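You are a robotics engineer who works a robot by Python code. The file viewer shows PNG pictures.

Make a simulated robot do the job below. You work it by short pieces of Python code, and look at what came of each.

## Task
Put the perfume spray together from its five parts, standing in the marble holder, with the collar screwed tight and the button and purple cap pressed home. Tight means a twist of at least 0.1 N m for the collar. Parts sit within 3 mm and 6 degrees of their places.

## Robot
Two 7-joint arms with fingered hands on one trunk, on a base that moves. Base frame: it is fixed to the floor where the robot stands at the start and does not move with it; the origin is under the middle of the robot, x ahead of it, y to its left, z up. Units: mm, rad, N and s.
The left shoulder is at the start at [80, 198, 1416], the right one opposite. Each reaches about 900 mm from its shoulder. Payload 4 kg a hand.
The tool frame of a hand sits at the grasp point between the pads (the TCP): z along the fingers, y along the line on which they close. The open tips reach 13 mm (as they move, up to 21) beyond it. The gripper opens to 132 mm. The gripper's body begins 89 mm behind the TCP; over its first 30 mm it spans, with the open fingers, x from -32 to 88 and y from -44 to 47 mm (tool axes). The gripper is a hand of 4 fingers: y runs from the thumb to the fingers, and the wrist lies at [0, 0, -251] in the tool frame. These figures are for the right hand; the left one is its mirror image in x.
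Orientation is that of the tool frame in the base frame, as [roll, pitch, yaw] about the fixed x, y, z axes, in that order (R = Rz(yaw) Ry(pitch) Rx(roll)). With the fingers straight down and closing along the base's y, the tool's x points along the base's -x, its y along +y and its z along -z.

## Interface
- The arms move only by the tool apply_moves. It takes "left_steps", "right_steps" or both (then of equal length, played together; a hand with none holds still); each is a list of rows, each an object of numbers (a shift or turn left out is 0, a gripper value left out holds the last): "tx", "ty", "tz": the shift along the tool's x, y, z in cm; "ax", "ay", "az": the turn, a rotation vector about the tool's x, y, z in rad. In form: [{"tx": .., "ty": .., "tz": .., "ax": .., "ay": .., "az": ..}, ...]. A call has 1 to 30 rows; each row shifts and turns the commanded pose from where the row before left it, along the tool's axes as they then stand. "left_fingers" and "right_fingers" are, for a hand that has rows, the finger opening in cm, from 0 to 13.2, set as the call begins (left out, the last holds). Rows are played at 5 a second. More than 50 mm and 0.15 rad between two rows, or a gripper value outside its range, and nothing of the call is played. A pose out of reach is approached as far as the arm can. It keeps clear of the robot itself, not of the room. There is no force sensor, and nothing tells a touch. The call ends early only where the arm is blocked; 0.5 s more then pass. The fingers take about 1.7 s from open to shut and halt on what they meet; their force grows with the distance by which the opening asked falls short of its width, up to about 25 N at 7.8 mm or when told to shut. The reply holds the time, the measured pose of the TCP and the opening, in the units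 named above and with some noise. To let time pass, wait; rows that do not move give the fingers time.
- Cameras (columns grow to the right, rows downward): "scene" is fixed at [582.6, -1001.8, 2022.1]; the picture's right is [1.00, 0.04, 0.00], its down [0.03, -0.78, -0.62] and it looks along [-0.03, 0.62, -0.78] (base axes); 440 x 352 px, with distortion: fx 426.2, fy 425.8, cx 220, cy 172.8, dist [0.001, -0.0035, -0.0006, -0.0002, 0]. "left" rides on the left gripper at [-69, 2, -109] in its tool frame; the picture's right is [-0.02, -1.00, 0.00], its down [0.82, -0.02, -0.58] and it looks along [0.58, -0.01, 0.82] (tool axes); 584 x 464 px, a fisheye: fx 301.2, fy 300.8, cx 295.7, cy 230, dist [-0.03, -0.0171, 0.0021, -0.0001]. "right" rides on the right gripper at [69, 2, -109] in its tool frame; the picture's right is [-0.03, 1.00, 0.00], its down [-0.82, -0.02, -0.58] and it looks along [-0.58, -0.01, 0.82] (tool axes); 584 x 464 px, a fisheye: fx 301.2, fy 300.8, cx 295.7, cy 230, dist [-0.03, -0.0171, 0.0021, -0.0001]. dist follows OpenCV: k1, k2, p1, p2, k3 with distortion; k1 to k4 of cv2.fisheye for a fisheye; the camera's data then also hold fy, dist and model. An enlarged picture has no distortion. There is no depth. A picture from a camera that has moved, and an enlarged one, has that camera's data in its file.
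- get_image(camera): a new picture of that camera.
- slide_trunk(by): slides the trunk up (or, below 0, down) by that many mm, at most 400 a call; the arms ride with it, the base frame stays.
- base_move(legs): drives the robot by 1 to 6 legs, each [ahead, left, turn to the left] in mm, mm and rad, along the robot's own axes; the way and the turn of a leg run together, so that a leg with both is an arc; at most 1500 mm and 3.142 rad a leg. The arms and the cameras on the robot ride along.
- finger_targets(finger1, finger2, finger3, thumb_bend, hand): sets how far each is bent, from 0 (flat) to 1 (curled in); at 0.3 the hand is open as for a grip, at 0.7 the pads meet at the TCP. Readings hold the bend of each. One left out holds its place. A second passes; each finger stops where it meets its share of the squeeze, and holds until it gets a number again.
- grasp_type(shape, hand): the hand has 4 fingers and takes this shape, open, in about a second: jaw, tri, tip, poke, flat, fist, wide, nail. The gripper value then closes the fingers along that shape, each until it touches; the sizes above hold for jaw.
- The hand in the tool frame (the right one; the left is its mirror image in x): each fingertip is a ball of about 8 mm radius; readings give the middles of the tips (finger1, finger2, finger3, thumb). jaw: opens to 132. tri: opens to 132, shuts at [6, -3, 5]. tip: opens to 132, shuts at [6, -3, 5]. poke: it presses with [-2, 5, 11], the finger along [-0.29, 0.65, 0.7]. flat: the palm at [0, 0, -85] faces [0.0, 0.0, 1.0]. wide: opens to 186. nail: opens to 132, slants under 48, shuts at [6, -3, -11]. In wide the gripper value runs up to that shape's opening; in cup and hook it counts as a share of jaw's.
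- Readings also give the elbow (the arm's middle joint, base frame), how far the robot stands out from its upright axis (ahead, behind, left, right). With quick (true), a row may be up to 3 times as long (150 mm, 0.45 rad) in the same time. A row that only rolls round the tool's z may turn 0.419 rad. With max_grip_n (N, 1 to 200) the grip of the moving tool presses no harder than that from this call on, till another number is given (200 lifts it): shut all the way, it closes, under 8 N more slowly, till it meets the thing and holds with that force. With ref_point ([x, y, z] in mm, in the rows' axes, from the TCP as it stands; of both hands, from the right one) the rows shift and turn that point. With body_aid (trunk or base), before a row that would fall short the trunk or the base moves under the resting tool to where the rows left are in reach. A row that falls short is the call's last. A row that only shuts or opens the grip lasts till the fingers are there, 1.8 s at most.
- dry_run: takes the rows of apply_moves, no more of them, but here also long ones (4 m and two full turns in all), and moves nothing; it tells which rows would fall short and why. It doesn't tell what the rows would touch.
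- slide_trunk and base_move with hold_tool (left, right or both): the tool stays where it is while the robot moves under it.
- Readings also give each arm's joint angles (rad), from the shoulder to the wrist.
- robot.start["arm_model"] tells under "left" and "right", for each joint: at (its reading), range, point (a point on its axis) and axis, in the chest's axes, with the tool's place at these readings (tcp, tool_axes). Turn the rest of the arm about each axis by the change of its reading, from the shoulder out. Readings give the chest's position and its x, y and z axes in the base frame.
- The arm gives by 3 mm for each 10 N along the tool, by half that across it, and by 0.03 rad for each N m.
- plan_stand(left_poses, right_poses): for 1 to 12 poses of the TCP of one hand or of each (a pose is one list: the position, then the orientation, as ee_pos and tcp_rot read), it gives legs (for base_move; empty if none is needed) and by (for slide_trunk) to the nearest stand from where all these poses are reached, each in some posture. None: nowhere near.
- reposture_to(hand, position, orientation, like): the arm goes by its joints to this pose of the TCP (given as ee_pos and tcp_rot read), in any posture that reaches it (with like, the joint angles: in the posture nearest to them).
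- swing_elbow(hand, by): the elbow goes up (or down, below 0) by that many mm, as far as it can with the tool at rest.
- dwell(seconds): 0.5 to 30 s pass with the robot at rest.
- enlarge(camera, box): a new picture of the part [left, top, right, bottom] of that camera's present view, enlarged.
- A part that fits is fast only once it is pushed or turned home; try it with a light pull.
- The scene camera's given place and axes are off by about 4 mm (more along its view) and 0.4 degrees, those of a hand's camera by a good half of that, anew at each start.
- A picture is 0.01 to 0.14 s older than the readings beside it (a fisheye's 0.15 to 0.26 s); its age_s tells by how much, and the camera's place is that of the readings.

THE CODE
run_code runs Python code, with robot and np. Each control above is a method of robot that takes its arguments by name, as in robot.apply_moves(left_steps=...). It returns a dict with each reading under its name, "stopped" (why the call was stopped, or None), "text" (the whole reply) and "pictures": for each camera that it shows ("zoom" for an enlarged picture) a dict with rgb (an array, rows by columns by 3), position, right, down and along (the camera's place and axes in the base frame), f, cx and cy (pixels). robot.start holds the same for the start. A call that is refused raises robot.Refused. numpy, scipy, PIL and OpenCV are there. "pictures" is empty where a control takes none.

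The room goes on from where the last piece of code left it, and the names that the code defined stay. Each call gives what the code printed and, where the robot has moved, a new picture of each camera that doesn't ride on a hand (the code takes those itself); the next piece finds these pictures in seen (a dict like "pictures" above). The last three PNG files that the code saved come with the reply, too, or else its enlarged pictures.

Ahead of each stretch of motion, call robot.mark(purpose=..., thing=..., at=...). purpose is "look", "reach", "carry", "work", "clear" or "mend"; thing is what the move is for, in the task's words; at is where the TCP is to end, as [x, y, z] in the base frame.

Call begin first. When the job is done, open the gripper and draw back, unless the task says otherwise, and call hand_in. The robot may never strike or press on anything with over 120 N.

Request:
begin()

```text
The code runs in /workdir/runs/start0.
time: 0.0
left_ee_pos: [376.4, 261.4, 973.1]
left_tcp_rot: [3.139, 0.003, -3.141]
left_opening: 131.9
left_shape: jaw
left_bend: [0.3, 0.3, 0.3, 0.3]
left_fingertips: [[-18.1, 73.4, 5.1], [17.7, 73.8, 4.6], [18.0, -74.6, 5.3], [-18.0, -74.1, 5.7]]
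left_joint angles: [0.213, -0.677, 1.155, 1.447, 0.976, -2.491, 2.334]
left_elbow: [85.4, 197.5, 1151.3]
right_ee_pos: [311.0, -67.7, 1010.1]
right_tcp_rot: [3.141, 0.002, 3.141]
right_opening: 132.1
right_shape: jaw
right_bend: [0.3, 0.3, 0.3, 0.3]
right_fingertips: [[17.7, 74.2, 5.3], [-18.0, 74.1, 4.5], [-17.9, -73.4, 4.9], [18.1, -74.3, 5.0]]
right_joint angles: [-0.513, -0.937, 1.37, 1.527, 2.105, 2.566, 1.047]
right_elbow: [51.6, -213.9, 1177.7]
trunk travel left (down, up): [-826.0, 14.0]
robot x, y, heading: [0.5, 3.0, -0.001]
stands out: [472.0, 275.0, 345.0, 342.0]
chest position: [0.7, -0.2, 1415.8]
chest axes: [[1.0, 0.0, -0.0008], [0.0, 1.0, -0.0002], [0.0008, 0.0002, 1.0]]
at 0 s; pictures: scene
```

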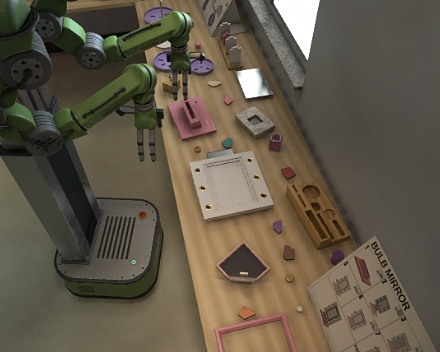

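```python
from PIL import Image
import json
print({k:(v if k not in('pictures','arm_model','text') else None) for k,v in robot.start.items()})
print(robot.start['arm_model'])
def save(p,name):
    Image.fromarray(np.asarray(p['rgb']).astype(np.uint8)).save(name)
r=robot.enlarge(camera='scene',box=[130,0,290,128]); save(r['pictures']['zoom'],'a.png'); print({k:v for k,v in r['pictures']['zoom'].items() if k!='rgb'}, r['pictures']['zoom']['rgb'].shape)
r=robot.get_image(camera='left'); save(r['pictures']['left'],'b.png');print({k:v for k,v in r['pictures']['left'].items() if k!='rgb'})
r=robot.get_image(camera='right'); save(r['pictures']['right'],'c.png')
```

```text
{'stopped': None, 'text': None, 'time': 0.0, 'left_ee_pos': [376.4, 261.4, 973.1], 'left_tcp_rot': [3.139, 0.003, -3.141], 'left_opening': 131.9, 'left_shape': 'jaw', 'left_bend': [0.3, 0.3, 0.3, 0.3], 'left_fingertips': [[-18.1, 73.4, 5.1], [17.7, 73.8, 4.6], [18.0, -74.6, 5.3], [-18.0, -74.1, 5.7]], 'left_joint angles': [0.213, -0.677, 1.155, 1.447, 0.976, -2.491, 2.334], 'left_elbow': [85.4, 197.5, 1151.3], 'right_ee_pos': [311.0, -67.7, 1010.1], 'right_tcp_rot': [3.141, 0.002, 3.141], 'right_opening': 132.1, 'right_shape': 'jaw', 'right_bend': [0.3, 0.3, 0.3, 0.3], 'right_fingertips': [[17.7, 74.2, 5.3], [-18.0, 74.1, 4.5], [-17.9, -73.4, 4.9], [18.1, -74.3, 5.0]], 'right_joint angles': [-0.513, -0.937, 1.37, 1.527, 2.105, 2.566, 1.047], 'right_elbow': [51.6, -213.9, 1177.7], 'trunk travel left (down, up)': [-826.0, 14.0], 'robot x, y, heading': [0.5, 3.0, -0.001], 'stands out': [472.0, 275.0, 345.0, 342.0], 'chest position': [0.7, -0.2, 1415.8], 'chest axes': [[1.0, 0.0, -0.0008], [0.0, 1.0, -0.0002], [0.0008, 0.0002, 1.0]], 'pictures': None, 'arm_model': None}
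{'left': {'at': [0.21276, -0.67684, 1.15611, 1.44618, 0.97546, -2.49006, 2.33368], 'range': [[-1.8675, 1.8675], [-1.15192, 2.16421], [-0.45379, 1.65806], [0.03491, 2.56563], [-2.86234, 2.86234], [-2.86234, 2.86234], [-3.00197, 3.00197]], 'point': [[78.8, 197.2, 100.3], [78.9, 197.2, 0.2], [-23.8, 175.0, -130.8], [83.2, 198.2, -263.1], [184.9, 220.1, -262.9], [375.1, 261.2, -190.6], [375.2, 261.3, -260.6]], 'axis': [[-0.0008, -0.0002, 1.0], [0.2111, -0.9775, 0.0], [0.2111, -0.9775, 0.0], [0.2111, -0.9775, 0.0], [-0.9163, -0.1979, -0.3482], [-0.5998, -0.6263, 0.498], [-0.0019, -0.0017, 1.0]], 'slides': [False, False, False, False, False, False, False], 'tcp': [375.5, 261.6, -442.0], 'tool_axes': [[-1.0, 0.0008, -0.0019], [0.0008, 1.0, 0.0017], [0.0019, 0.0017, -1.0]]}, 'right': {'at': [-0.51278, -0.93794, 1.36991, 1.52734, 2.10539, 2.56581, 1.04737], 'range': [[-1.8675, 1.8675], [-1.15192, 2.16421], [-0.45379, 1.65806], [0.03491, 2.56563], [-2.86234, 2.86234], [-2.86234, 2.86234], [-3.00197, 3.00197]], 'point': [[78.8, -197.9, 100.2], [78.9, -197.8, 0.2], [-39.1, -264.3, -99.3], [50.8, -213.7, -236.6], [141.5, -162.6, -232.9], [308.7, -68.4, -154.1], [308.8, -68.4, -224.1]], 'axis': [[0.0008, 0.0002, -1.0], [0.4907, -0.8714, 0.0002], [0.4907, -0.8714, 0.0002], [0.4907, -0.8714, 0.0002], [0.8061, 0.454, 0.3796], [0.4333, 0.7501, -0.4996], [0.001, 0.0002, -1.0]], 'slides': [False, False, False, False, False, False, False], 'tcp': [309.0, -68.4, -405.5], 'tool_axes': [[-1.0, 0.0, -0.001], [0.0, 1.0, 0.0002], [0.001, 0.0002, -1.0]]}}
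{'position': array([  582.6, -1001.8,  2022.1]), 'right': array([0.9991, 0.043 , 0.    ]), 'down': array([ 0.0336, -0.7805, -0.6242]), 'along': array([-0.0268,  0.6236, -0.7813]), 'f': 1167.9, 'cx': 247.3, 'cy': 473.5, 'age_s': 0.134} (351, 440, 3)
{'position': array([ 446.8,  264.3, 1081.9]), 'right': array([ 0.0249, -0.9997, -0.0012]), 'down': array([-0.8159, -0.0211,  0.5777]), 'along': array([-0.5776, -0.0134, -0.8162]), 'f': 301.2, 'cx': 295.7, 'cy': 230.0, 'fy': 300.8, 'dist': array([-0.03  , -0.0171,  0.0021, -0.0001]), 'model': 'fisheye', 'age_s': 0.231}
at 0 s; pictures: a.png, b.png, c.png
```

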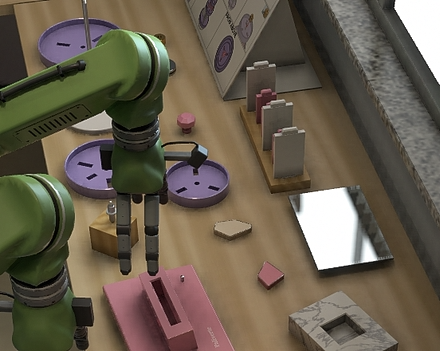

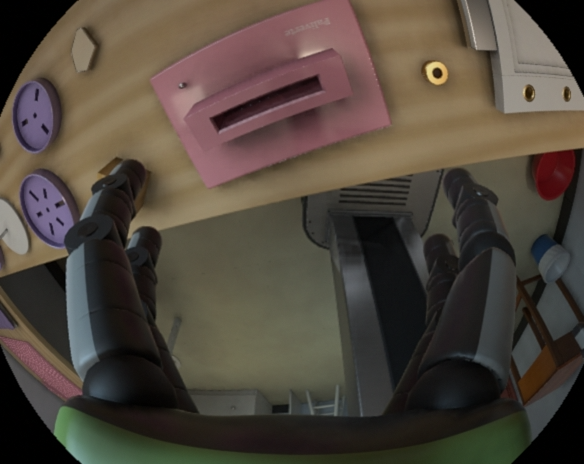

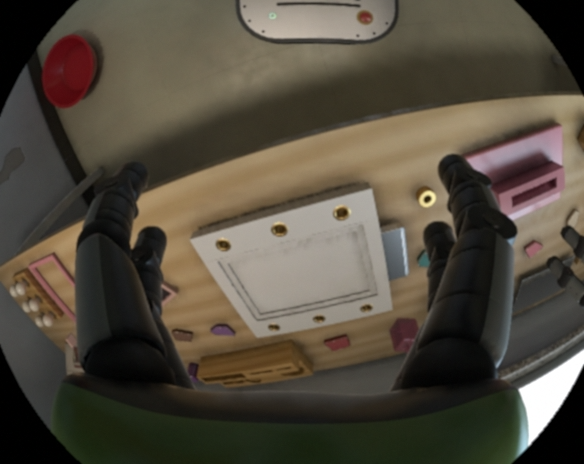

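```python
def zoom(cam,box,name,scale=2):
    r=robot.enlarge(camera=cam,box=box); p=r['pictures']['zoom']
    im=Image.fromarray(np.asarray(p['rgb']).astype(np.uint8))
    if scale!=1: im=im.resize((im.width*scale,im.height*scale),Image.BICUBIC)
    im.save(name); return p
z1=zoom('scene',[180,90,305,190],'a.png')
z2=zoom('scene',[230,160,380,280],'b.png')
z3=zoom('scene',[200,232,350,352],'c.png')
```

```text
at 0 s; pictures: a.png, b.png, c.png
```

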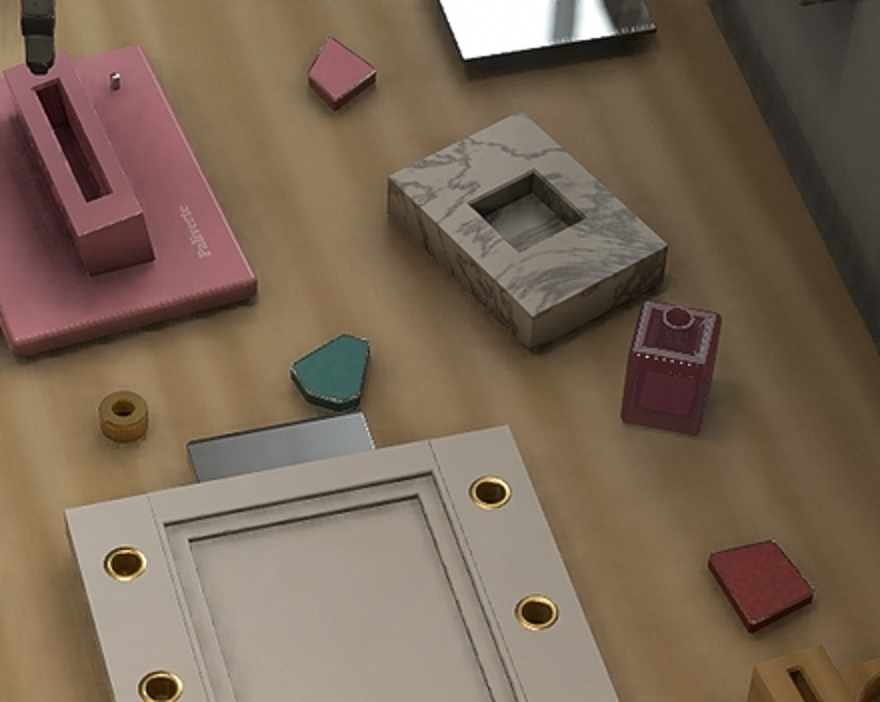

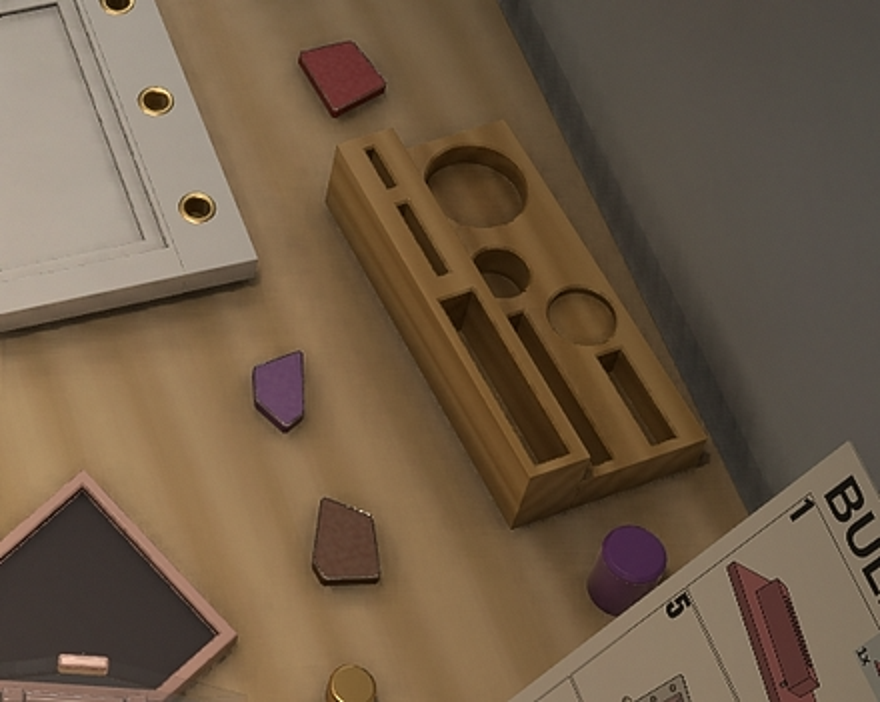

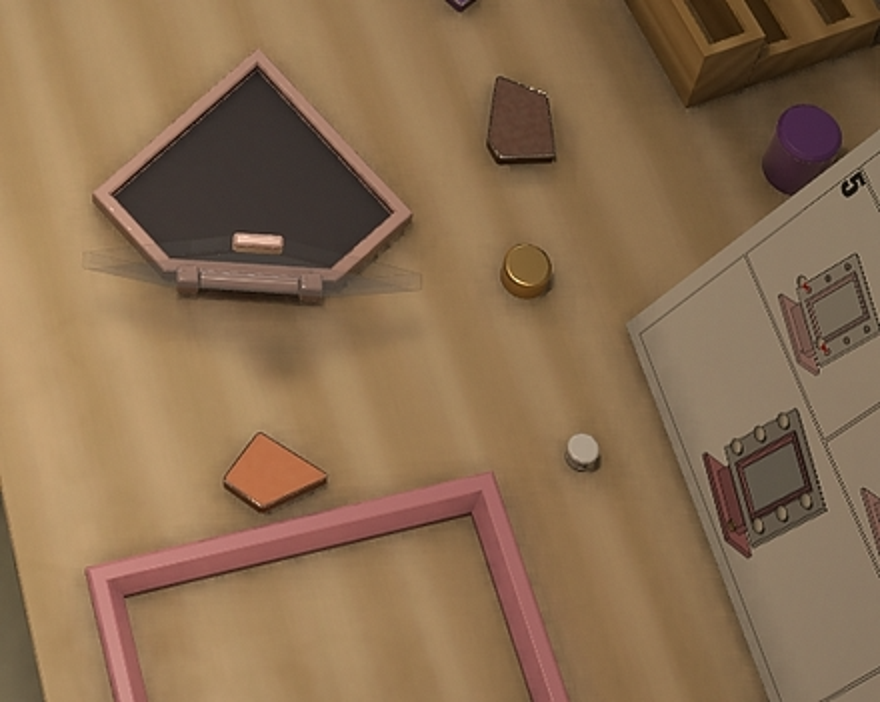

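```python
def zs(cam,items,name,cols=3):
    ims=[];ps=[]
    for (cx,cy,h) in items:
        r=robot.enlarge(camera=cam,box=[int(cx-h*1.25),int(cy-h),int(cx+h*1.25),int(cy+h)]); p=r['pictures']['zoom']; ps.append(p)
        ims.append(np.asarray(p['rgb']).astype(np.uint8))
    H=max(i.shape[0] for i in ims);W=max(i.shape[1] for i in ims)
    rows=(len(ims)+cols-1)//cols
    M=np.zeros((rows*H,cols*W,3),np.uint8)
    for k,i in enumerate(ims): M[(k//cols)*H:(k//cols)*H+i.shape[0],(k%cols)*W:(k%cols)*W+i.shape[1]]=i
    Image.fromarray(M).save(name); return ps
P=zs('scene',[(171,84,16),(198,149,12),(276,142,16),(256,122,24),(337,257,12),(300,309,12)],'a.png')
P2=zs('scene',[(290,278,12),(198,45,16),(215,20,24),(160,20,24),(400,300,48),(100,20,48)],'b.png')
for p in P: print(p['f'],p['cx'],p['cy'],p['rgb'].shape,p['along'])
```

```text
Traceback (most recent call last):
  File "code3", line 13, in <module>
    P2=zs('scene',[(290,278,12),(198,45,16),(215,20,24),(160,20,24),(400,300,48),(100,20,48)],'b.png')
  File "code3", line 5, in zs
    r=robot.enlarge(camera=cam,box=[int(cx-h*1.25),int(cy-h),int(cx+h*1.25),int(cy+h)]); p=r['pictures']['zoom']; ps.append(p)
Refused: -4 is not a number from 0 to 352
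at 0 s; pictures: a.png
```

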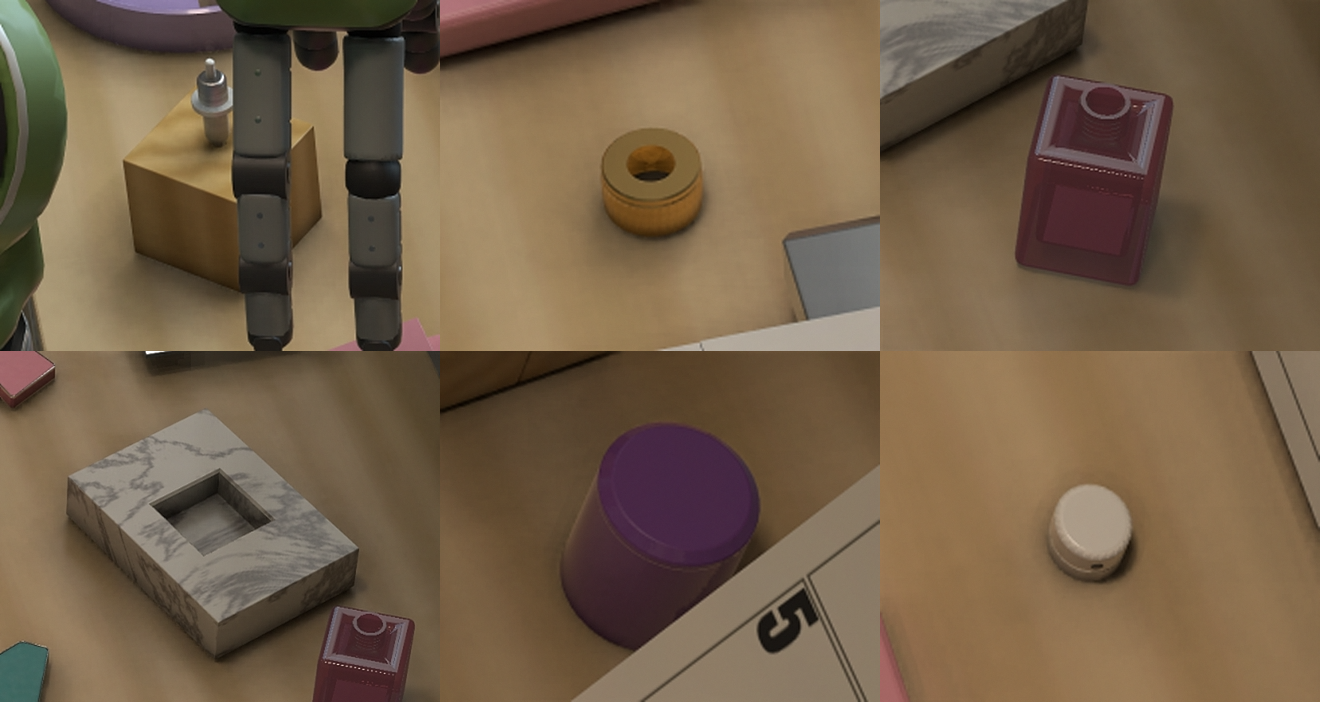

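```python
P2=zs('scene',[(290,278,12),(198,45,16),(215,24,24),(160,24,24),(380,300,48),(100,48,48)],'b.png')
z=zoom('scene',[300,230,440,352],'c.png')
for p in P: print(p['f'],p['cx'],p['cy'],p['rgb'].shape,p['along'])
```

```text
4671.7 756.8 1149.5 (351, 440, 3) [-0.0268  0.6236 -0.7813]
6223.6 541.2 523.6 (351, 440, 3) [-0.0268  0.6236 -0.7813]
4671.7 -394.1 512.9 (351, 440, 3) [-0.0268  0.6236 -0.7813]
3111.8 -42.8 546.4 (351, 440, 3) [-0.0268  0.6236 -0.7813]
6202.4 -1484.1 -1052.3 (351, 440, 3) [-0.0268  0.6236 -0.7813]
6202.4 -945.4 -1810.0 (351, 440, 3) [-0.0268  0.6236 -0.7813]
at 0 s; pictures: b.png, c.png
```

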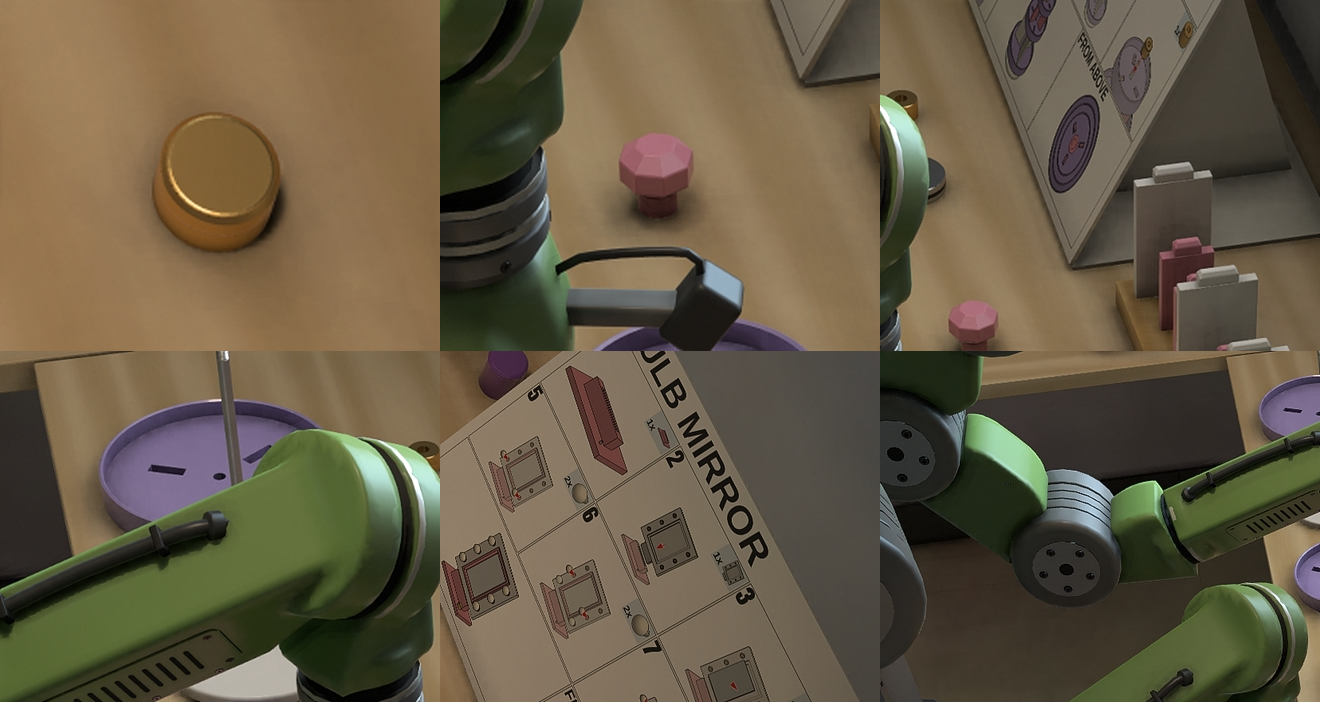

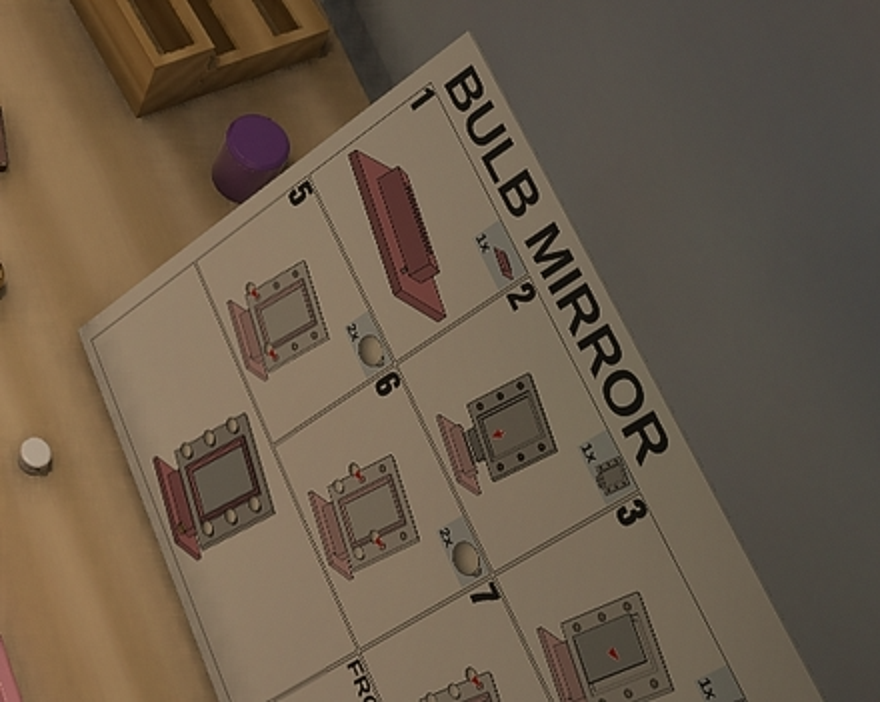

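```python
import cv2
from scipy.spatial.transform import Rotation as Rot
from scipy.optimize import least_squares
np.set_printoptions(precision=2,suppress=True,linewidth=160)
def ray(p,u,v):
    x=(u-p['cx'])/p['f']; y=(v-p['cy'])/p.get('fy',p['f'])
    if p.get('model')=='fisheye':
        td=np.hypot(x,y); k=p['dist']; t=td
        for _ in range(20): t=td/(1+k[0]*t**2+k[1]*t**4+k[2]*t**6+k[3]*t**8)
        s=np.sin(t)/max(td,1e-9); c=np.array([x*s,y*s,np.cos(t)])
    else: c=np.array([x,y,1.])
    d=c[0]*np.array(p['right'])+c[1]*np.array(p['down'])+c[2]*np.array(p['along'])
    return np.array(p['position'],float),d/np.linalg.norm(d)
def proj(p,X):
    X=np.atleast_2d(X).astype(float)-p['position']
    M=np.array([p['right'],p['down'],p['along']]).T
    c=np.linalg.solve(M,X.T).T
    if p.get('model')=='fisheye':
        r=np.hypot(c[:,0],c[:,1]); t=np.arctan2(r,c[:,2]); k=p['dist']
        td=t*(1+k[0]*t**2+k[1]*t**4+k[2]*t**6+k[3]*t**8)
        x=c[:,0]/r*td;y=c[:,1]/r*td
    else: x=c[:,0]/c[:,2];y=c[:,1]/c[:,2]
    return np.c_[p['cx']+p['f']*x,p['cy']+p.get('fy',p['f'])*y]
def onz(p,u,v,z):
    o,d=ray(p,u,v); return o+d*(z-o[2])/d[2]
def tri(*rs):
    A=np.zeros((3,3));b=np.zeros(3)
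    for o,d in rs:
        M=np.eye(3)-np.outer(d,d);A+=M;b+=M@o
    X=np.linalg.solve(A,b)
    return X,[round(float(np.linalg.norm(np.cross(X-o,d))),2) for o,d in rs]
L0=robot.get_image(camera='left')['pictures']['left']; R0=robot.get_image(camera='right')['pictures']['right']
zl=zoom('left',[395,40,475,104],'a.png',1); zr=zoom('right',[387,165,467,229],'b.png',1)
print(zl['rgb'].shape,{k:v for k,v in zl.items() if k!='rgb'})
print(tri(ray(L0,435,72),ray(R0,427,197),ray(P[1],211,163)))
print(tri(ray(L0,435,72),ray(R0,427,197)))
z=zoom('scene',[174,2,204,26],'c.png',1)
```

```text
(584, 584, 3) {'position': array([ 446.8,  264.3, 1081.9]), 'right': array([ 0.02, -1.  , -0.  ]), 'down': array([-0.82, -0.02,  0.58]), 'along': array([-0.58, -0.01, -0.82]), 'f': 1184.6, 'cx': -437.8, 'cy': 1111.8, 'age_s': 0.231}
(array([440.33, 116.27, 769.51]), [2.69, 3.23, 5.27])
(array([437.46, 114.96, 769.46]), [0.82, 0.82])
at 0 s; pictures: a.png, b.png, c.png
```

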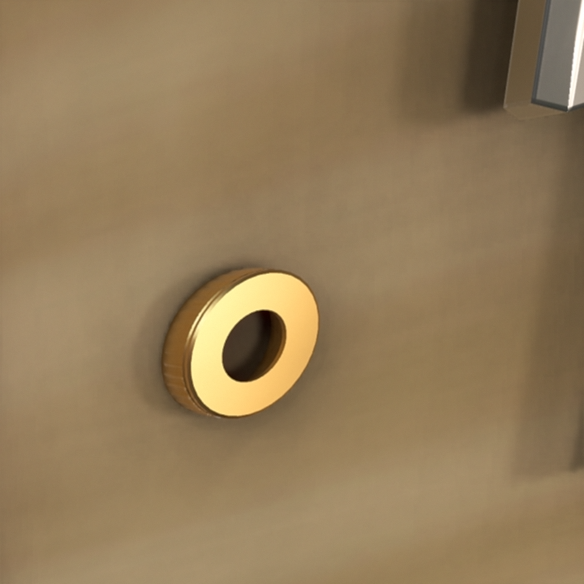

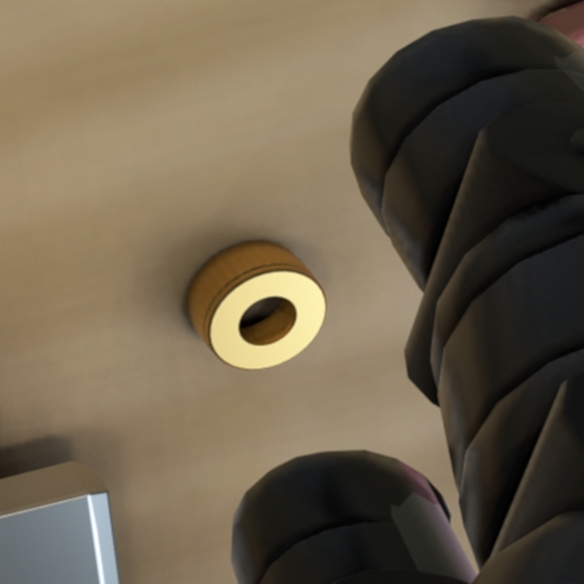

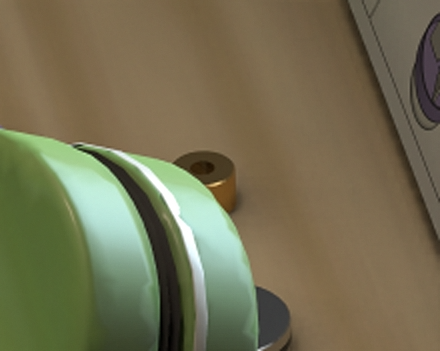

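```python
print(tri(ray(zl,254,345),ray(zr,268,320)))
c=tri(ray(zl,254,345),ray(zr,268,320))[0]
for p,pts in ((zl,[(191,358),(318,328),(235,416),(274,271)]),(zr,[(210,331),(326,308),(256,369),(280,271)])):
    print([np.linalg.norm(onz(p,*q,c[2])-c).round(1) for q in pts])
zb=zoom('right',[365,295,445,375],'a.png',1)
zc=zoom('right',[150,310,230,390],'b.png',1)
zp=zoom('left',[80,135,170,225],'c.png',1)
```

```text
(array([437.48, 114.14, 775.01]), [0.38, 0.38])
[np.float64(12.9), np.float64(13.5), np.float64(13.1), np.float64(13.4)]
[np.float64(13.0), np.float64(13.3), np.float64(13.0), np.float64(13.2)]
at 0 s; pictures: a.png, b.png, c.png
```

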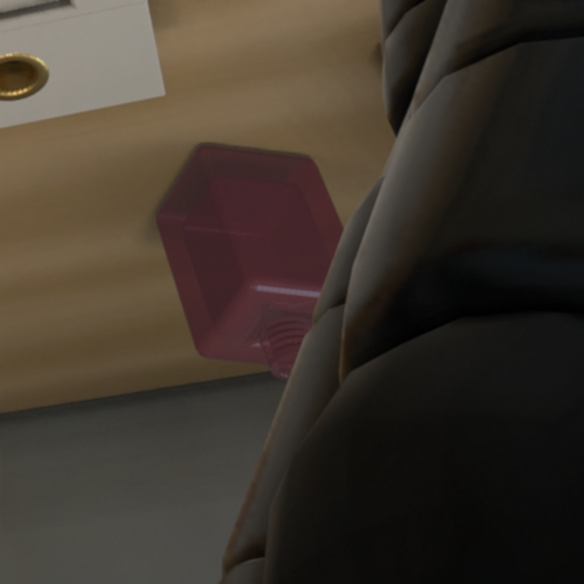

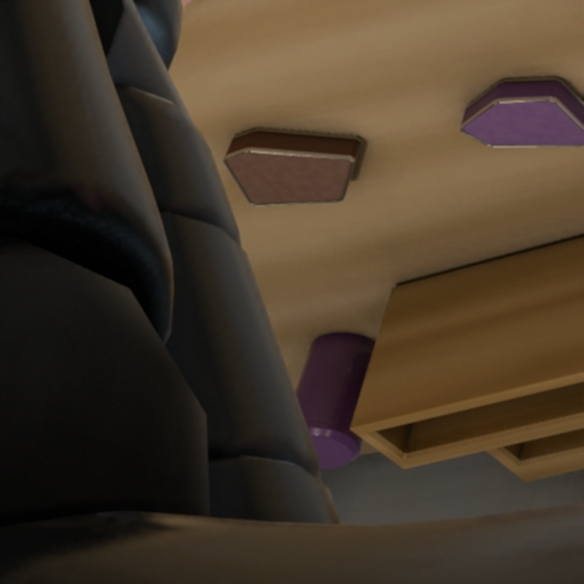

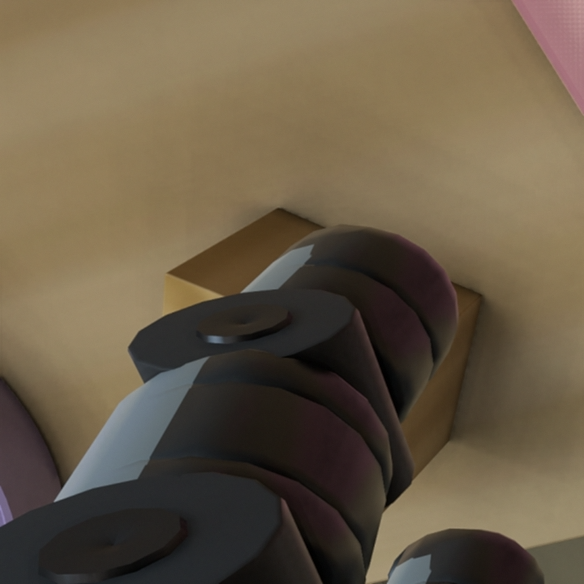

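```python
S0=robot.get_image(camera='scene')['pictures']['scene']
print('collar',onz(P[1],211,161,775), 'bottom front',onz(P[1],211,236,760))
for zt in (755,760,765):
    print(zt,'collar bottom', onz(P[1],211,236,zt)-onz(P[1],211,161,775))
zt=760
print('bottle base', [onz(P[2],*q,zt) for q in ((136,262),(258,284))])
print('holder base', [onz(P[3],*q,zt) for q in ((67,163),(218,306),(356,235))])
print('cap base', onz(P[4],122,230,zt),onz(P[4],197,298,zt))
print('button', onz(P[5],207,195,zt))
print('gold cap', onz(P2[0],215,195,zt))
print('block', [onz(P[0],*q,zt) for q in ((135,251),(240,291),(322,216))])
print('table edge', [onz(S0,*q,zt) for q in ((208,350),(165,150),(137,5),(343,215),(260,60))])
print('card', [onz(z if False else S0,*q,zt) for q in ((313,287),(345,352))])
def height(p,B,u,v):
    o,d=ray(p,u,v); 
    X,e=tri((o,d),(np.array(B,float),np.array([0,0,1.]))); return X,e
print('holder h',height(P[3],onz(P[3],218,306,zt),218,273))
print('block h',height(P[0],onz(P[0],135,251,zt),124,160))
print('bottle h',height(P[2],onz(P[2],136,262,zt),151,155))
```

```text
collar [445.71 114.48 775.  ] bottom front [446.13 100.84 760.  ]
755 collar bottom [ -0.12  -9.28 -20.  ]
760 collar bottom [  0.42 -13.64 -15.  ]
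765 collar bottom [  0.96 -18.01 -10.  ]
bottle base [array([725.66, 129.7 , 760.  ]), array([769.23, 120.98, 760.  ])]
holder base [array([590.33, 290.56, 760.  ]), array([676.15, 181.83, 760.  ]), array([754.45, 239.9 , 760.  ])]
cap base [ 913.76 -345.52  760.  ] [ 928.42 -361.48  760.  ]
button [ 800.46 -514.87  760.  ]
gold cap [ 777.81 -415.99  760.  ]
block [array([265.3 , 464.03, 760.  ]), array([310.91, 441.46, 760.  ]), array([339.43, 489.02, 760.  ])]
table edge [array([ 532.96, -641.04,  760.  ]), array([316.76, 111.74, 760.  ]), array([  29.46, 1173.88,  760.  ]), array([ 979.07, -165.57,  760.  ]), array([701.58, 707.94, 760.  ])]
card [array([ 848.96, -438.2 ,  760.  ]), array([ 921.54, -629.78,  760.  ])]
holder h (array([675.3 , 181.9 , 786.14]), [0.86, 0.86])
block h (array([265.54, 464.08, 807.02]), [0.24, 0.24])
bottle h (array([725.79, 129.68, 816.56]), [0.13, 0.13])
at 0 s; pictures: none, as the robot has not moved
```

```python
zA=zoom('scene',[0,100,250,300],'a.png',2)
zB=zoom('scene',[295,215,375,279],'b.png',2)
zC=zoom('scene',[232,100,297,152],'c.png',2)
print(robot.start['text'][:1500] if robot.start['text'] else None)
```

```text
time: 0.0
left_ee_pos: [376.4, 261.4, 973.1]
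left_tcp_rot: [3.139, 0.003, -3.141]
left_opening: 131.9
left_shape: jaw
left_bend: [0.3, 0.3, 0.3, 0.3]
left_fingertips: [[-18.1, 73.4, 5.1], [17.7, 73.8, 4.6], [18.0, -74.6, 5.3], [-18.0, -74.1, 5.7]]
left_joint angles: [0.213, -0.677, 1.155, 1.447, 0.976, -2.491, 2.334]
left_elbow: [85.4, 197.5, 1151.3]
right_ee_pos: [311.0, -67.7, 1010.1]
right_tcp_rot: [3.141, 0.002, 3.141]
right_opening: 132.1
right_shape: jaw
right_bend: [0.3, 0.3, 0.3, 0.3]
right_fingertips: [[17.7, 74.2, 5.3], [-18.0, 74.1, 4.5], [-17.9, -73.4, 4.9], [18.1, -74.3, 5.0]]
right_joint angles: [-0.513, -0.937, 1.37, 1.527, 2.105, 2.566, 1.047]
right_elbow: [51.6, -213.9, 1177.7]
trunk travel left (down, up): [-826.0, 14.0]
robot x, y, heading: [0.5, 3.0, -0.001]
stands out: [472.0, 275.0, 345.0, 342.0]
chest position: [0.7, -0.2, 1415.8]
chest axes: [[1.0, 0.0, -0.0008], [0.0, 1.0, -0.0002], [0.0008, 0.0002, 1.0]]
at 0 s; pictures: a.png, b.png, c.png
```

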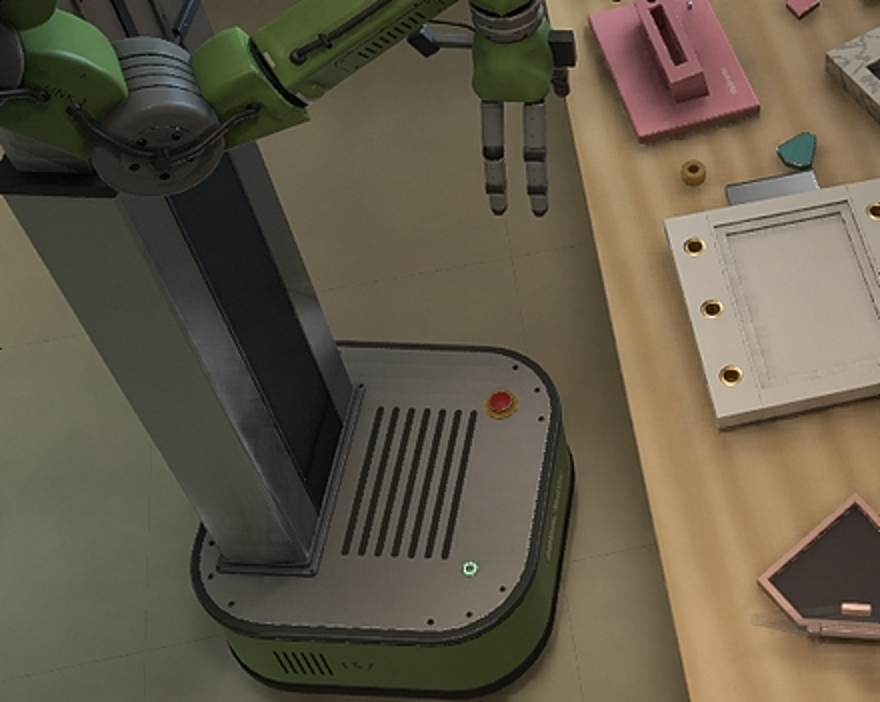

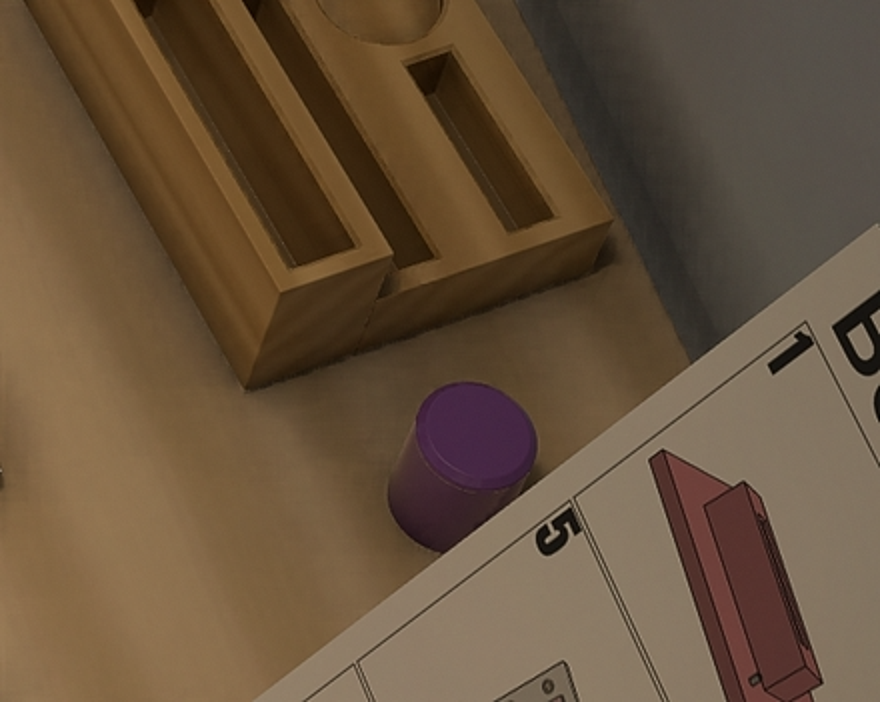

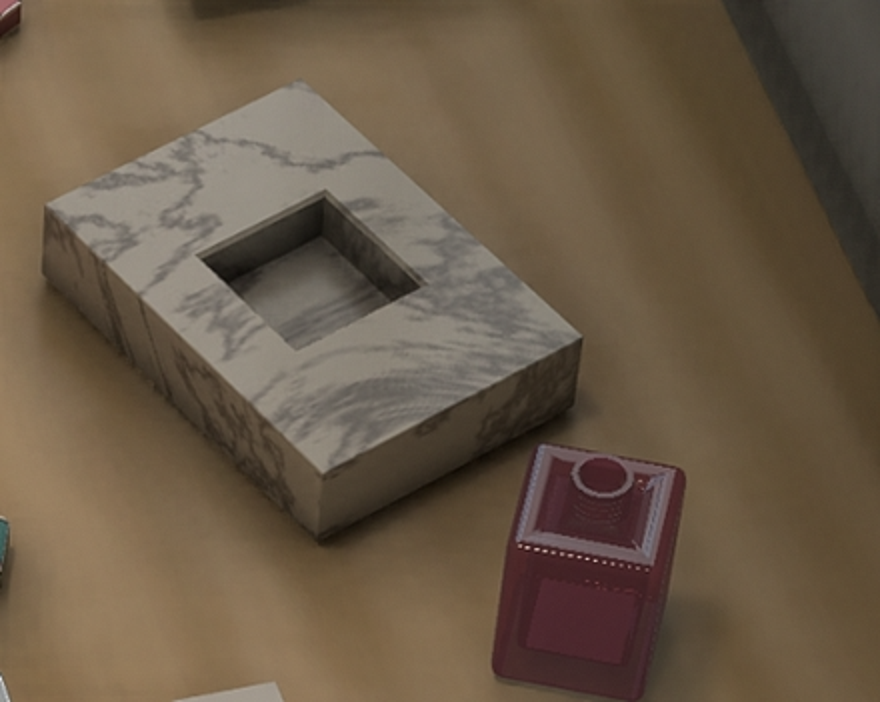

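```python
h=lambda q:(q[0]/2-0.25,q[1]/2-0.25)
top=[onz(zC,*h(q),786) for q in ((46,205),(300,81),(583,339),(322,473))]
pk=[onz(zC,*h(q),786) for q in ((196,256),(327,189),(428,283),(296,351))]
def rect(c):
    c=np.array(c); 
    print(' centre',c.mean(0),'sides',[np.linalg.norm(c[(i+1)%4]-c[i]).round(1) for i in range(4)],'angles',[np.degrees(np.arctan2(*(c[(i+1)%4]-c[i])[[1,0]])).round(1) for i in range(4)])
rect(top);rect(pk)
print('pocket floor',height(zC,onz(zC,*h((326,196)),784.5),*h((323,235))))
print('holder foot',height(zC,top[3],*h((318,541))))
b=[onz(zC,*h(q),817) for q in ((512,545),(538,443),(688,468),(663,572))]; rect(b)
print('neck',height(zC,np.mean(b,0),*h((603,476))), np.linalg.norm(onz(zC,*h((572,474)),835)-onz(zC,*h((634,478)),835)))
# cap
for zz in (800,805,810):
    print(zz,onz(zB,*h((476,436)),zz),np.linalg.norm(onz(zB,*h((416,430)),zz)-onz(zB,*h((537,442)),zz)))
print('cap foot',onz(zB,*h((388,492)),760),onz(zB,*h((440,551)),760))
print('cap tri',tri(ray(zB,*h((476,436))),ray(zc,332,447)))
print('organiser',onz(zB,*h((246,390)),760),onz(zB,*h((594,272)),760),height(zB,onz(zB,*h((246,390)),760),*h((280,292))))
zD=zoom('scene',[300,230,440,352],'c.png',1)
c0=onz(zD,*h((80,330)),760); c1=onz(zD,*h((218,700)),760); e=(c1-c0)/np.linalg.norm(c1-c0); print('card foot',c0,c1,e)
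o,d=ray(zD,*h((470,32))); t=np.dot(c0-o,e)/np.dot(d,e); print('card top corner',o+t*d)
for zz in (200,250,300): print('base',zz,[onz(zA,*h(q),zz) for q in ((548,490),(310,570),(360,388),(380,640),(400,345))])
```

```text
centre [671.98 268.97 786.  ] sides [np.float64(98.7), np.float64(139.4), np.float64(99.1), np.float64(138.9)] angles [np.float64(37.1), np.float64(-52.6), np.float64(-143.2), np.float64(127.3)]
 centre [672.15 269.83 786.  ] sides [np.float64(51.1), np.float64(50.2), np.float64(50.9), np.float64(49.9)] angles [np.float64(37.8), np.float64(-52.8), np.float64(-142.6), np.float64(127.5)]
pocket floor (array([677.02, 303.82, 767.87]), [0.08, 0.08])
holder foot (array([674.86, 183.96, 756.62]), [0.36, 0.36])
 centre [752.02 144.37 817.  ] sides [np.float64(41.7), np.float64(43.8), np.float64(42.3), np.float64(43.5)] angles [np.float64(77.9), np.float64(-10.7), np.float64(-102.5), np.float64(168.5)]
neck (array([751.77, 144.41, 829.59]), [0.25, 0.25]) 17.58973954606792
800 [ 931.11 -344.19  800.  ] 34.74545273651968
805 [ 929.69 -346.88  805.  ] 34.60329803258176
810 [ 928.26 -349.57  810.  ] 34.461143328643736
cap foot [ 913.92 -342.42  760.  ] [ 926.99 -361.05  760.  ]
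cap tri (array([ 931.39, -343.67,  799.03]), [0.01, 0.01])
organiser [ 875.02 -310.13  760.  ] [ 986.12 -264.73  760.  ] (array([ 874.74, -310.01,  819.09]), [0.31, 0.31])
card foot [ 831.05 -440.46  760.  ] [ 882.94 -631.31  760.  ] [ 0.26 -0.96  0.  ]
card top corner [ 974.54 -401.44 1022.28]
base 200 [array([226.02,  22.36, 200.  ]), array([ -75.4, -112.4,  200. ]), array([-71.29, 178.97, 200.  ]), array([  38.75, -206.95,  200.  ]), array([-28.21, 257.54, 200.  ])]
base 250 [array([235.8 ,  -5.74, 250.  ]), array([ -57.34, -136.81,  250.  ]), array([-53.35, 146.57, 250.  ]), array([  53.67, -228.77,  250.  ]), array([-11.44, 222.98, 250.  ])]
base 300 [array([245.59, -33.85, 300.  ]), array([ -39.29, -161.21,  300.  ]), array([-35.4 , 114.17, 300.  ]), array([  68.59, -250.58,  300.  ]), array([  5.32, 188.42, 300.  ])]
at 0 s; pictures: c.png
```

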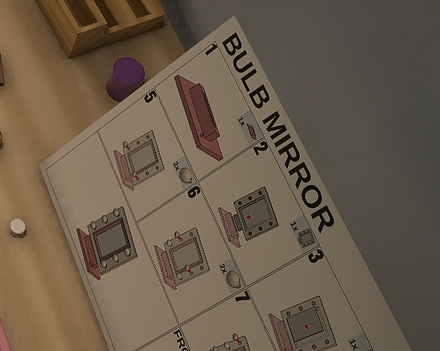

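```python
AM=robot.start['arm_model']
def fk(side,q):
    m=AM[side]; R=np.eye(3); t=np.zeros(3); pts=[]
    for i in range(7):
        a=np.array(m['axis'][i]);a=a/np.linalg.norm(a); p=np.array(m['point'][i])
        pts.append(R@p+t)
        Ri=Rot.from_rotvec(a*(q[i]-m['at'][i])).as_matrix()
        t=R@(p-Ri@p)+t; R=R@Ri
    return R@np.array(m['tcp'])+t, R@np.array(m['tool_axes']).T, np.array(pts)
def Rdown(yaw):  # yaw = base-frame direction of the tool's x
    return Rot.from_euler('xyz',[np.pi,0,yaw]).as_matrix()
def ik(side,pos,Rm,chest,head,q0):
    Rc=Rot.from_euler('z',head).as_matrix(); p=Rc.T@(np.array(pos,float)-chest); Rt=Rc.T@Rm
    lo,hi=np.array(AM[side]['range']).T
    def f(q):
        x,R,_=fk(side,q); return np.r_[x-p,300*Rot.from_matrix(R@Rt.T).as_rotvec(),0.5*(q-q0)]
    s=least_squares(f,np.clip(q0,lo+.031,hi-.031),bounds=(lo+.03,hi-.03))
    x,R,pts=fk(side,s.x)
    return s.x,np.linalg.norm(s.fun[:6]),(Rc@pts.T).T+chest
TH=np.radians(15.5); U=np.array([np.cos(TH),np.sin(TH),0]); V=np.array([-np.sin(TH),np.cos(TH),0])
T={'bottle':(744,144,810),'holder':(664,269,850),'pump':(287,477,835),'collar':(437.5,114,770),'button':(792,-515,770),'cap':(923,-344,790),'holderhi':(664,269,930)}
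for (u,v,hd,dz) in ((240,-130,30,-100),(240,-130,30,-150),(230,-130,20,-150),(200,-100,15.5,-150)):
    ch=u*U+v*V+[0,0,1416+dz]; print('stand',u,v,hd,dz,ch)
    for side,names in (('right',['bottle','holder','holderhi','collar','button','cap']),('left',['bottle','holder','holderhi','pump','collar'])):
        for n in names:
            yaw=np.pi+TH if side=='right' else TH
            q0=np.array(AM[side]['at']); q0[6]=0
            q,e,pts=ik(side,T[n],Rdown(yaw),ch,np.radians(hd),q0)
            print('  ',side,n,q,round(e,1),'elbow z',pts[3][2].round(),pts[2][2].round())
rs=[robot.get_image(camera='scene') for _ in range(6)]
print([k for k in rs[0]]); 
if 'right_ee_pos' in rs[0]:
    for r in rs: print(r['right_ee_pos'],r['right_tcp_rot'],r['left_ee_pos'])
print([robot.get_image(camera='right')['pictures']['right']['position'] for _ in range(4)])
print('bowl',onz(R0,70,70,0),'leg',onz(R0,100,175,0))
```

```text
stand 240 -130 30 -100 [ 266.01  -61.13 1316.  ]
   right bottle [-0.3   0.06  0.68  0.98  2.4   2.14  1.38] 0.0 elbow z 1049.0 1148.0
   right holder [-0.58  0.34  0.55  0.86  2.37  2.19  1.64] 0.0 elbow z 1081.0 1158.0
   right holderhi [-0.58  0.36  0.66  0.94  2.11  2.56  1.38] 0.0 elbow z 1100.0 1159.0
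   right collar [-1.03 -0.5   0.77  1.43  2.42  2.11  2.14] 0.0 elbow z 1017.0 1169.0
   right button [ 1.26  0.19  0.61  0.76  2.53  1.9  -0.04] 0.0 elbow z 1060.0 1151.0
   right cap [0.82 0.34 0.52 0.72 2.52 1.92 0.38] 0.0 elbow z 1076.0 1158.0
   left bottle [-0.53  0.31  0.53  0.81  0.68 -2.03 -0.61] 0.0 elbow z 1071.0 1157.0
   left holder [-0.25 -0.01  0.77  1.08  0.87 -2.35 -0.7 ] 0.0 elbow z 1052.0 1148.0
   left holderhi [-0.25 -0.04  1.01  1.03  1.14 -2.69 -0.43] 0.0 elbow z 1084.0 1148.0
   left pump [ 0.89 -0.36  0.72  1.56  0.98 -2.49 -1.74] 0.0 elbow z 1015.0 1159.0
   left collar [-0.7  -0.88  0.82  1.68  0.66 -2.   -0.47] 0.0 elbow z 1039.0 1209.0
stand 240 -130 30 -150 [ 266.01  -61.13 1266.  ]
   right bottle [-0.3   0.05  0.76  1.05  2.26  2.37  1.24] 0.0 elbow z 1009.0 1098.0
   right holder [-0.58  0.34  0.62  0.92  2.23  2.41  1.49] 0.0 elbow z 1042.0 1108.0
   right holderhi [-0.58  0.38  0.76  0.92  1.87  2.83  1.14] 0.0 elbow z 1072.0 1110.0
   right collar [-1.03 -0.5   0.8   1.56  2.26  2.37  1.97] 0.0 elbow z 969.0 1119.0
   right button [ 1.26  0.13  0.74  0.82  2.43  2.09 -0.14] 0.0 elbow z 1020.0 1100.0
   right cap [0.82 0.29 0.64 0.77 2.41 2.12 0.27] 0.0 elbow z 1035.0 1105.0
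   left bottle [-0.53  0.28  0.64  0.86  0.8  -2.24 -0.49] 0.0 elbow z 1032.0 1105.0
   left holder [-0.25 -0.02  0.9   1.08  1.04 -2.57 -0.54] 0.0 elbow z 1019.0 1098.0
   left holderhi [-0.25 -0.07  1.27  0.85  1.27 -2.83 -0.3 ] 0.0 elbow z 1072.0 1099.0
   left pump [ 0.89 -0.38  0.85  1.59  1.27 -2.83 -1.45] 0.0 elbow z 977.0 1110.0
   left collar [-0.7  -0.92  0.9   1.79  0.78 -2.21 -0.34] 0.0 elbow z 996.0 1165.0
stand 230 -130 20 -150 [ 256.38  -63.81 1266.  ]
   right bottle [-0.47  0.27  0.63  0.9   2.33  2.26  1.3 ] 0.0 elbow z 1028.0 1104.0
   right holder [-0.73  0.57  0.47  0.76  2.34  2.25  1.57] 0.0 elbow z 1070.0 1125.0
   right holderhi [-0.73  0.61  0.55  0.81  2.08  2.6   1.31] 0.0 elbow z 1094.0 1128.0
   right collar [-1.11 -0.39  0.8   1.44  2.27  2.35  1.88] 0.0 elbow z 971.0 1111.0
   right button [ 0.99  0.18  0.71  0.8   2.44  2.08 -0.04] 0.0 elbow z 1023.0 1101.0
   right cap [0.58 0.45 0.52 0.69 2.45 2.05 0.39] 0.0 elbow z 1049.0 1115.0
   left bottle [-0.36  0.15  0.73  0.95  0.84 -2.3  -0.45] 0.0 elbow z 1020.0 1100.0
   left holder [-0.06 -0.14  0.97  1.15  1.08 -2.61 -0.52] 0.0 elbow z 1013.0 1100.0
   left holderhi [-0.06 -0.22  1.4   0.87  1.27 -2.83 -0.32] 0.0 elbow z 1072.0 1102.0
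   left pump [ 1.15 -0.39  0.85  1.59  1.27 -2.83 -1.53] 0.0 elbow z 977.0 1111.0
   left collar [-0.55 -1.01  0.87  1.88  0.76 -2.17 -0.35] 0.0 elbow z 1005.0 1176.0
stand 200 -100 15.5 -150 [ 219.45  -42.92 1266.  ]
   right bottle [-0.46  0.42  0.54  0.79  2.38  2.17  1.28] 0.0 elbow z 1045.0 1112.0
   right holder [-0.72  0.67  0.39  0.68  2.38  2.17  1.53] 0.0 elbow z 1084.0 1135.0
   right holderhi [-0.72  0.7   0.49  0.74  2.16  2.5   1.31] 0.0 elbow z 1108.0 1137.0
   right collar [-1.03 -0.4   0.82  1.43  2.27  2.34  1.74] 0.0 elbow z 973.0 1112.0
   right button [0.87 0.45 0.5  0.66 2.5  1.96 0.06] 0.0 elbow z 1046.0 1115.0
   right cap [0.5  0.84 0.18 0.49 2.57 1.82 0.5 ] 0.0 elbow z 1097.0 1154.0
   left bottle [-0.32  0.25  0.66  0.88  0.81 -2.25 -0.44] 0.0 elbow z 1029.0 1103.0
   left holder [-0.04 -0.08  0.94  1.1   1.05 -2.58 -0.48] 0.0 elbow z 1017.0 1099.0
   left holderhi [-0.04 -0.14  1.33  0.86  1.27 -2.83 -0.27] 0.0 elbow z 1072.0 1100.0
   left pump [ 1.16 -0.47  0.88  1.64  1.27 -2.83 -1.46] 0.0 elbow z 977.0 1116.0
   left collar [-0.54 -0.94  0.91  1.79  0.78 -2.2  -0.25] 0.0 elbow z 998.0 1167.0
['stopped', 'text', 'taken', 'pictures']
[array([ 241.7,  -66.9, 1120.4]), array([ 241.7,  -66.9, 1120.4]), array([ 241.7,  -66.9, 1120.4]), array([ 241.7,  -66.9, 1120.4])]
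bowl [  135.22 -1070.3      0.  ] leg [  687.95 -1015.11     0.  ]
at 0 s; pictures: none, as the robot has not moved
```

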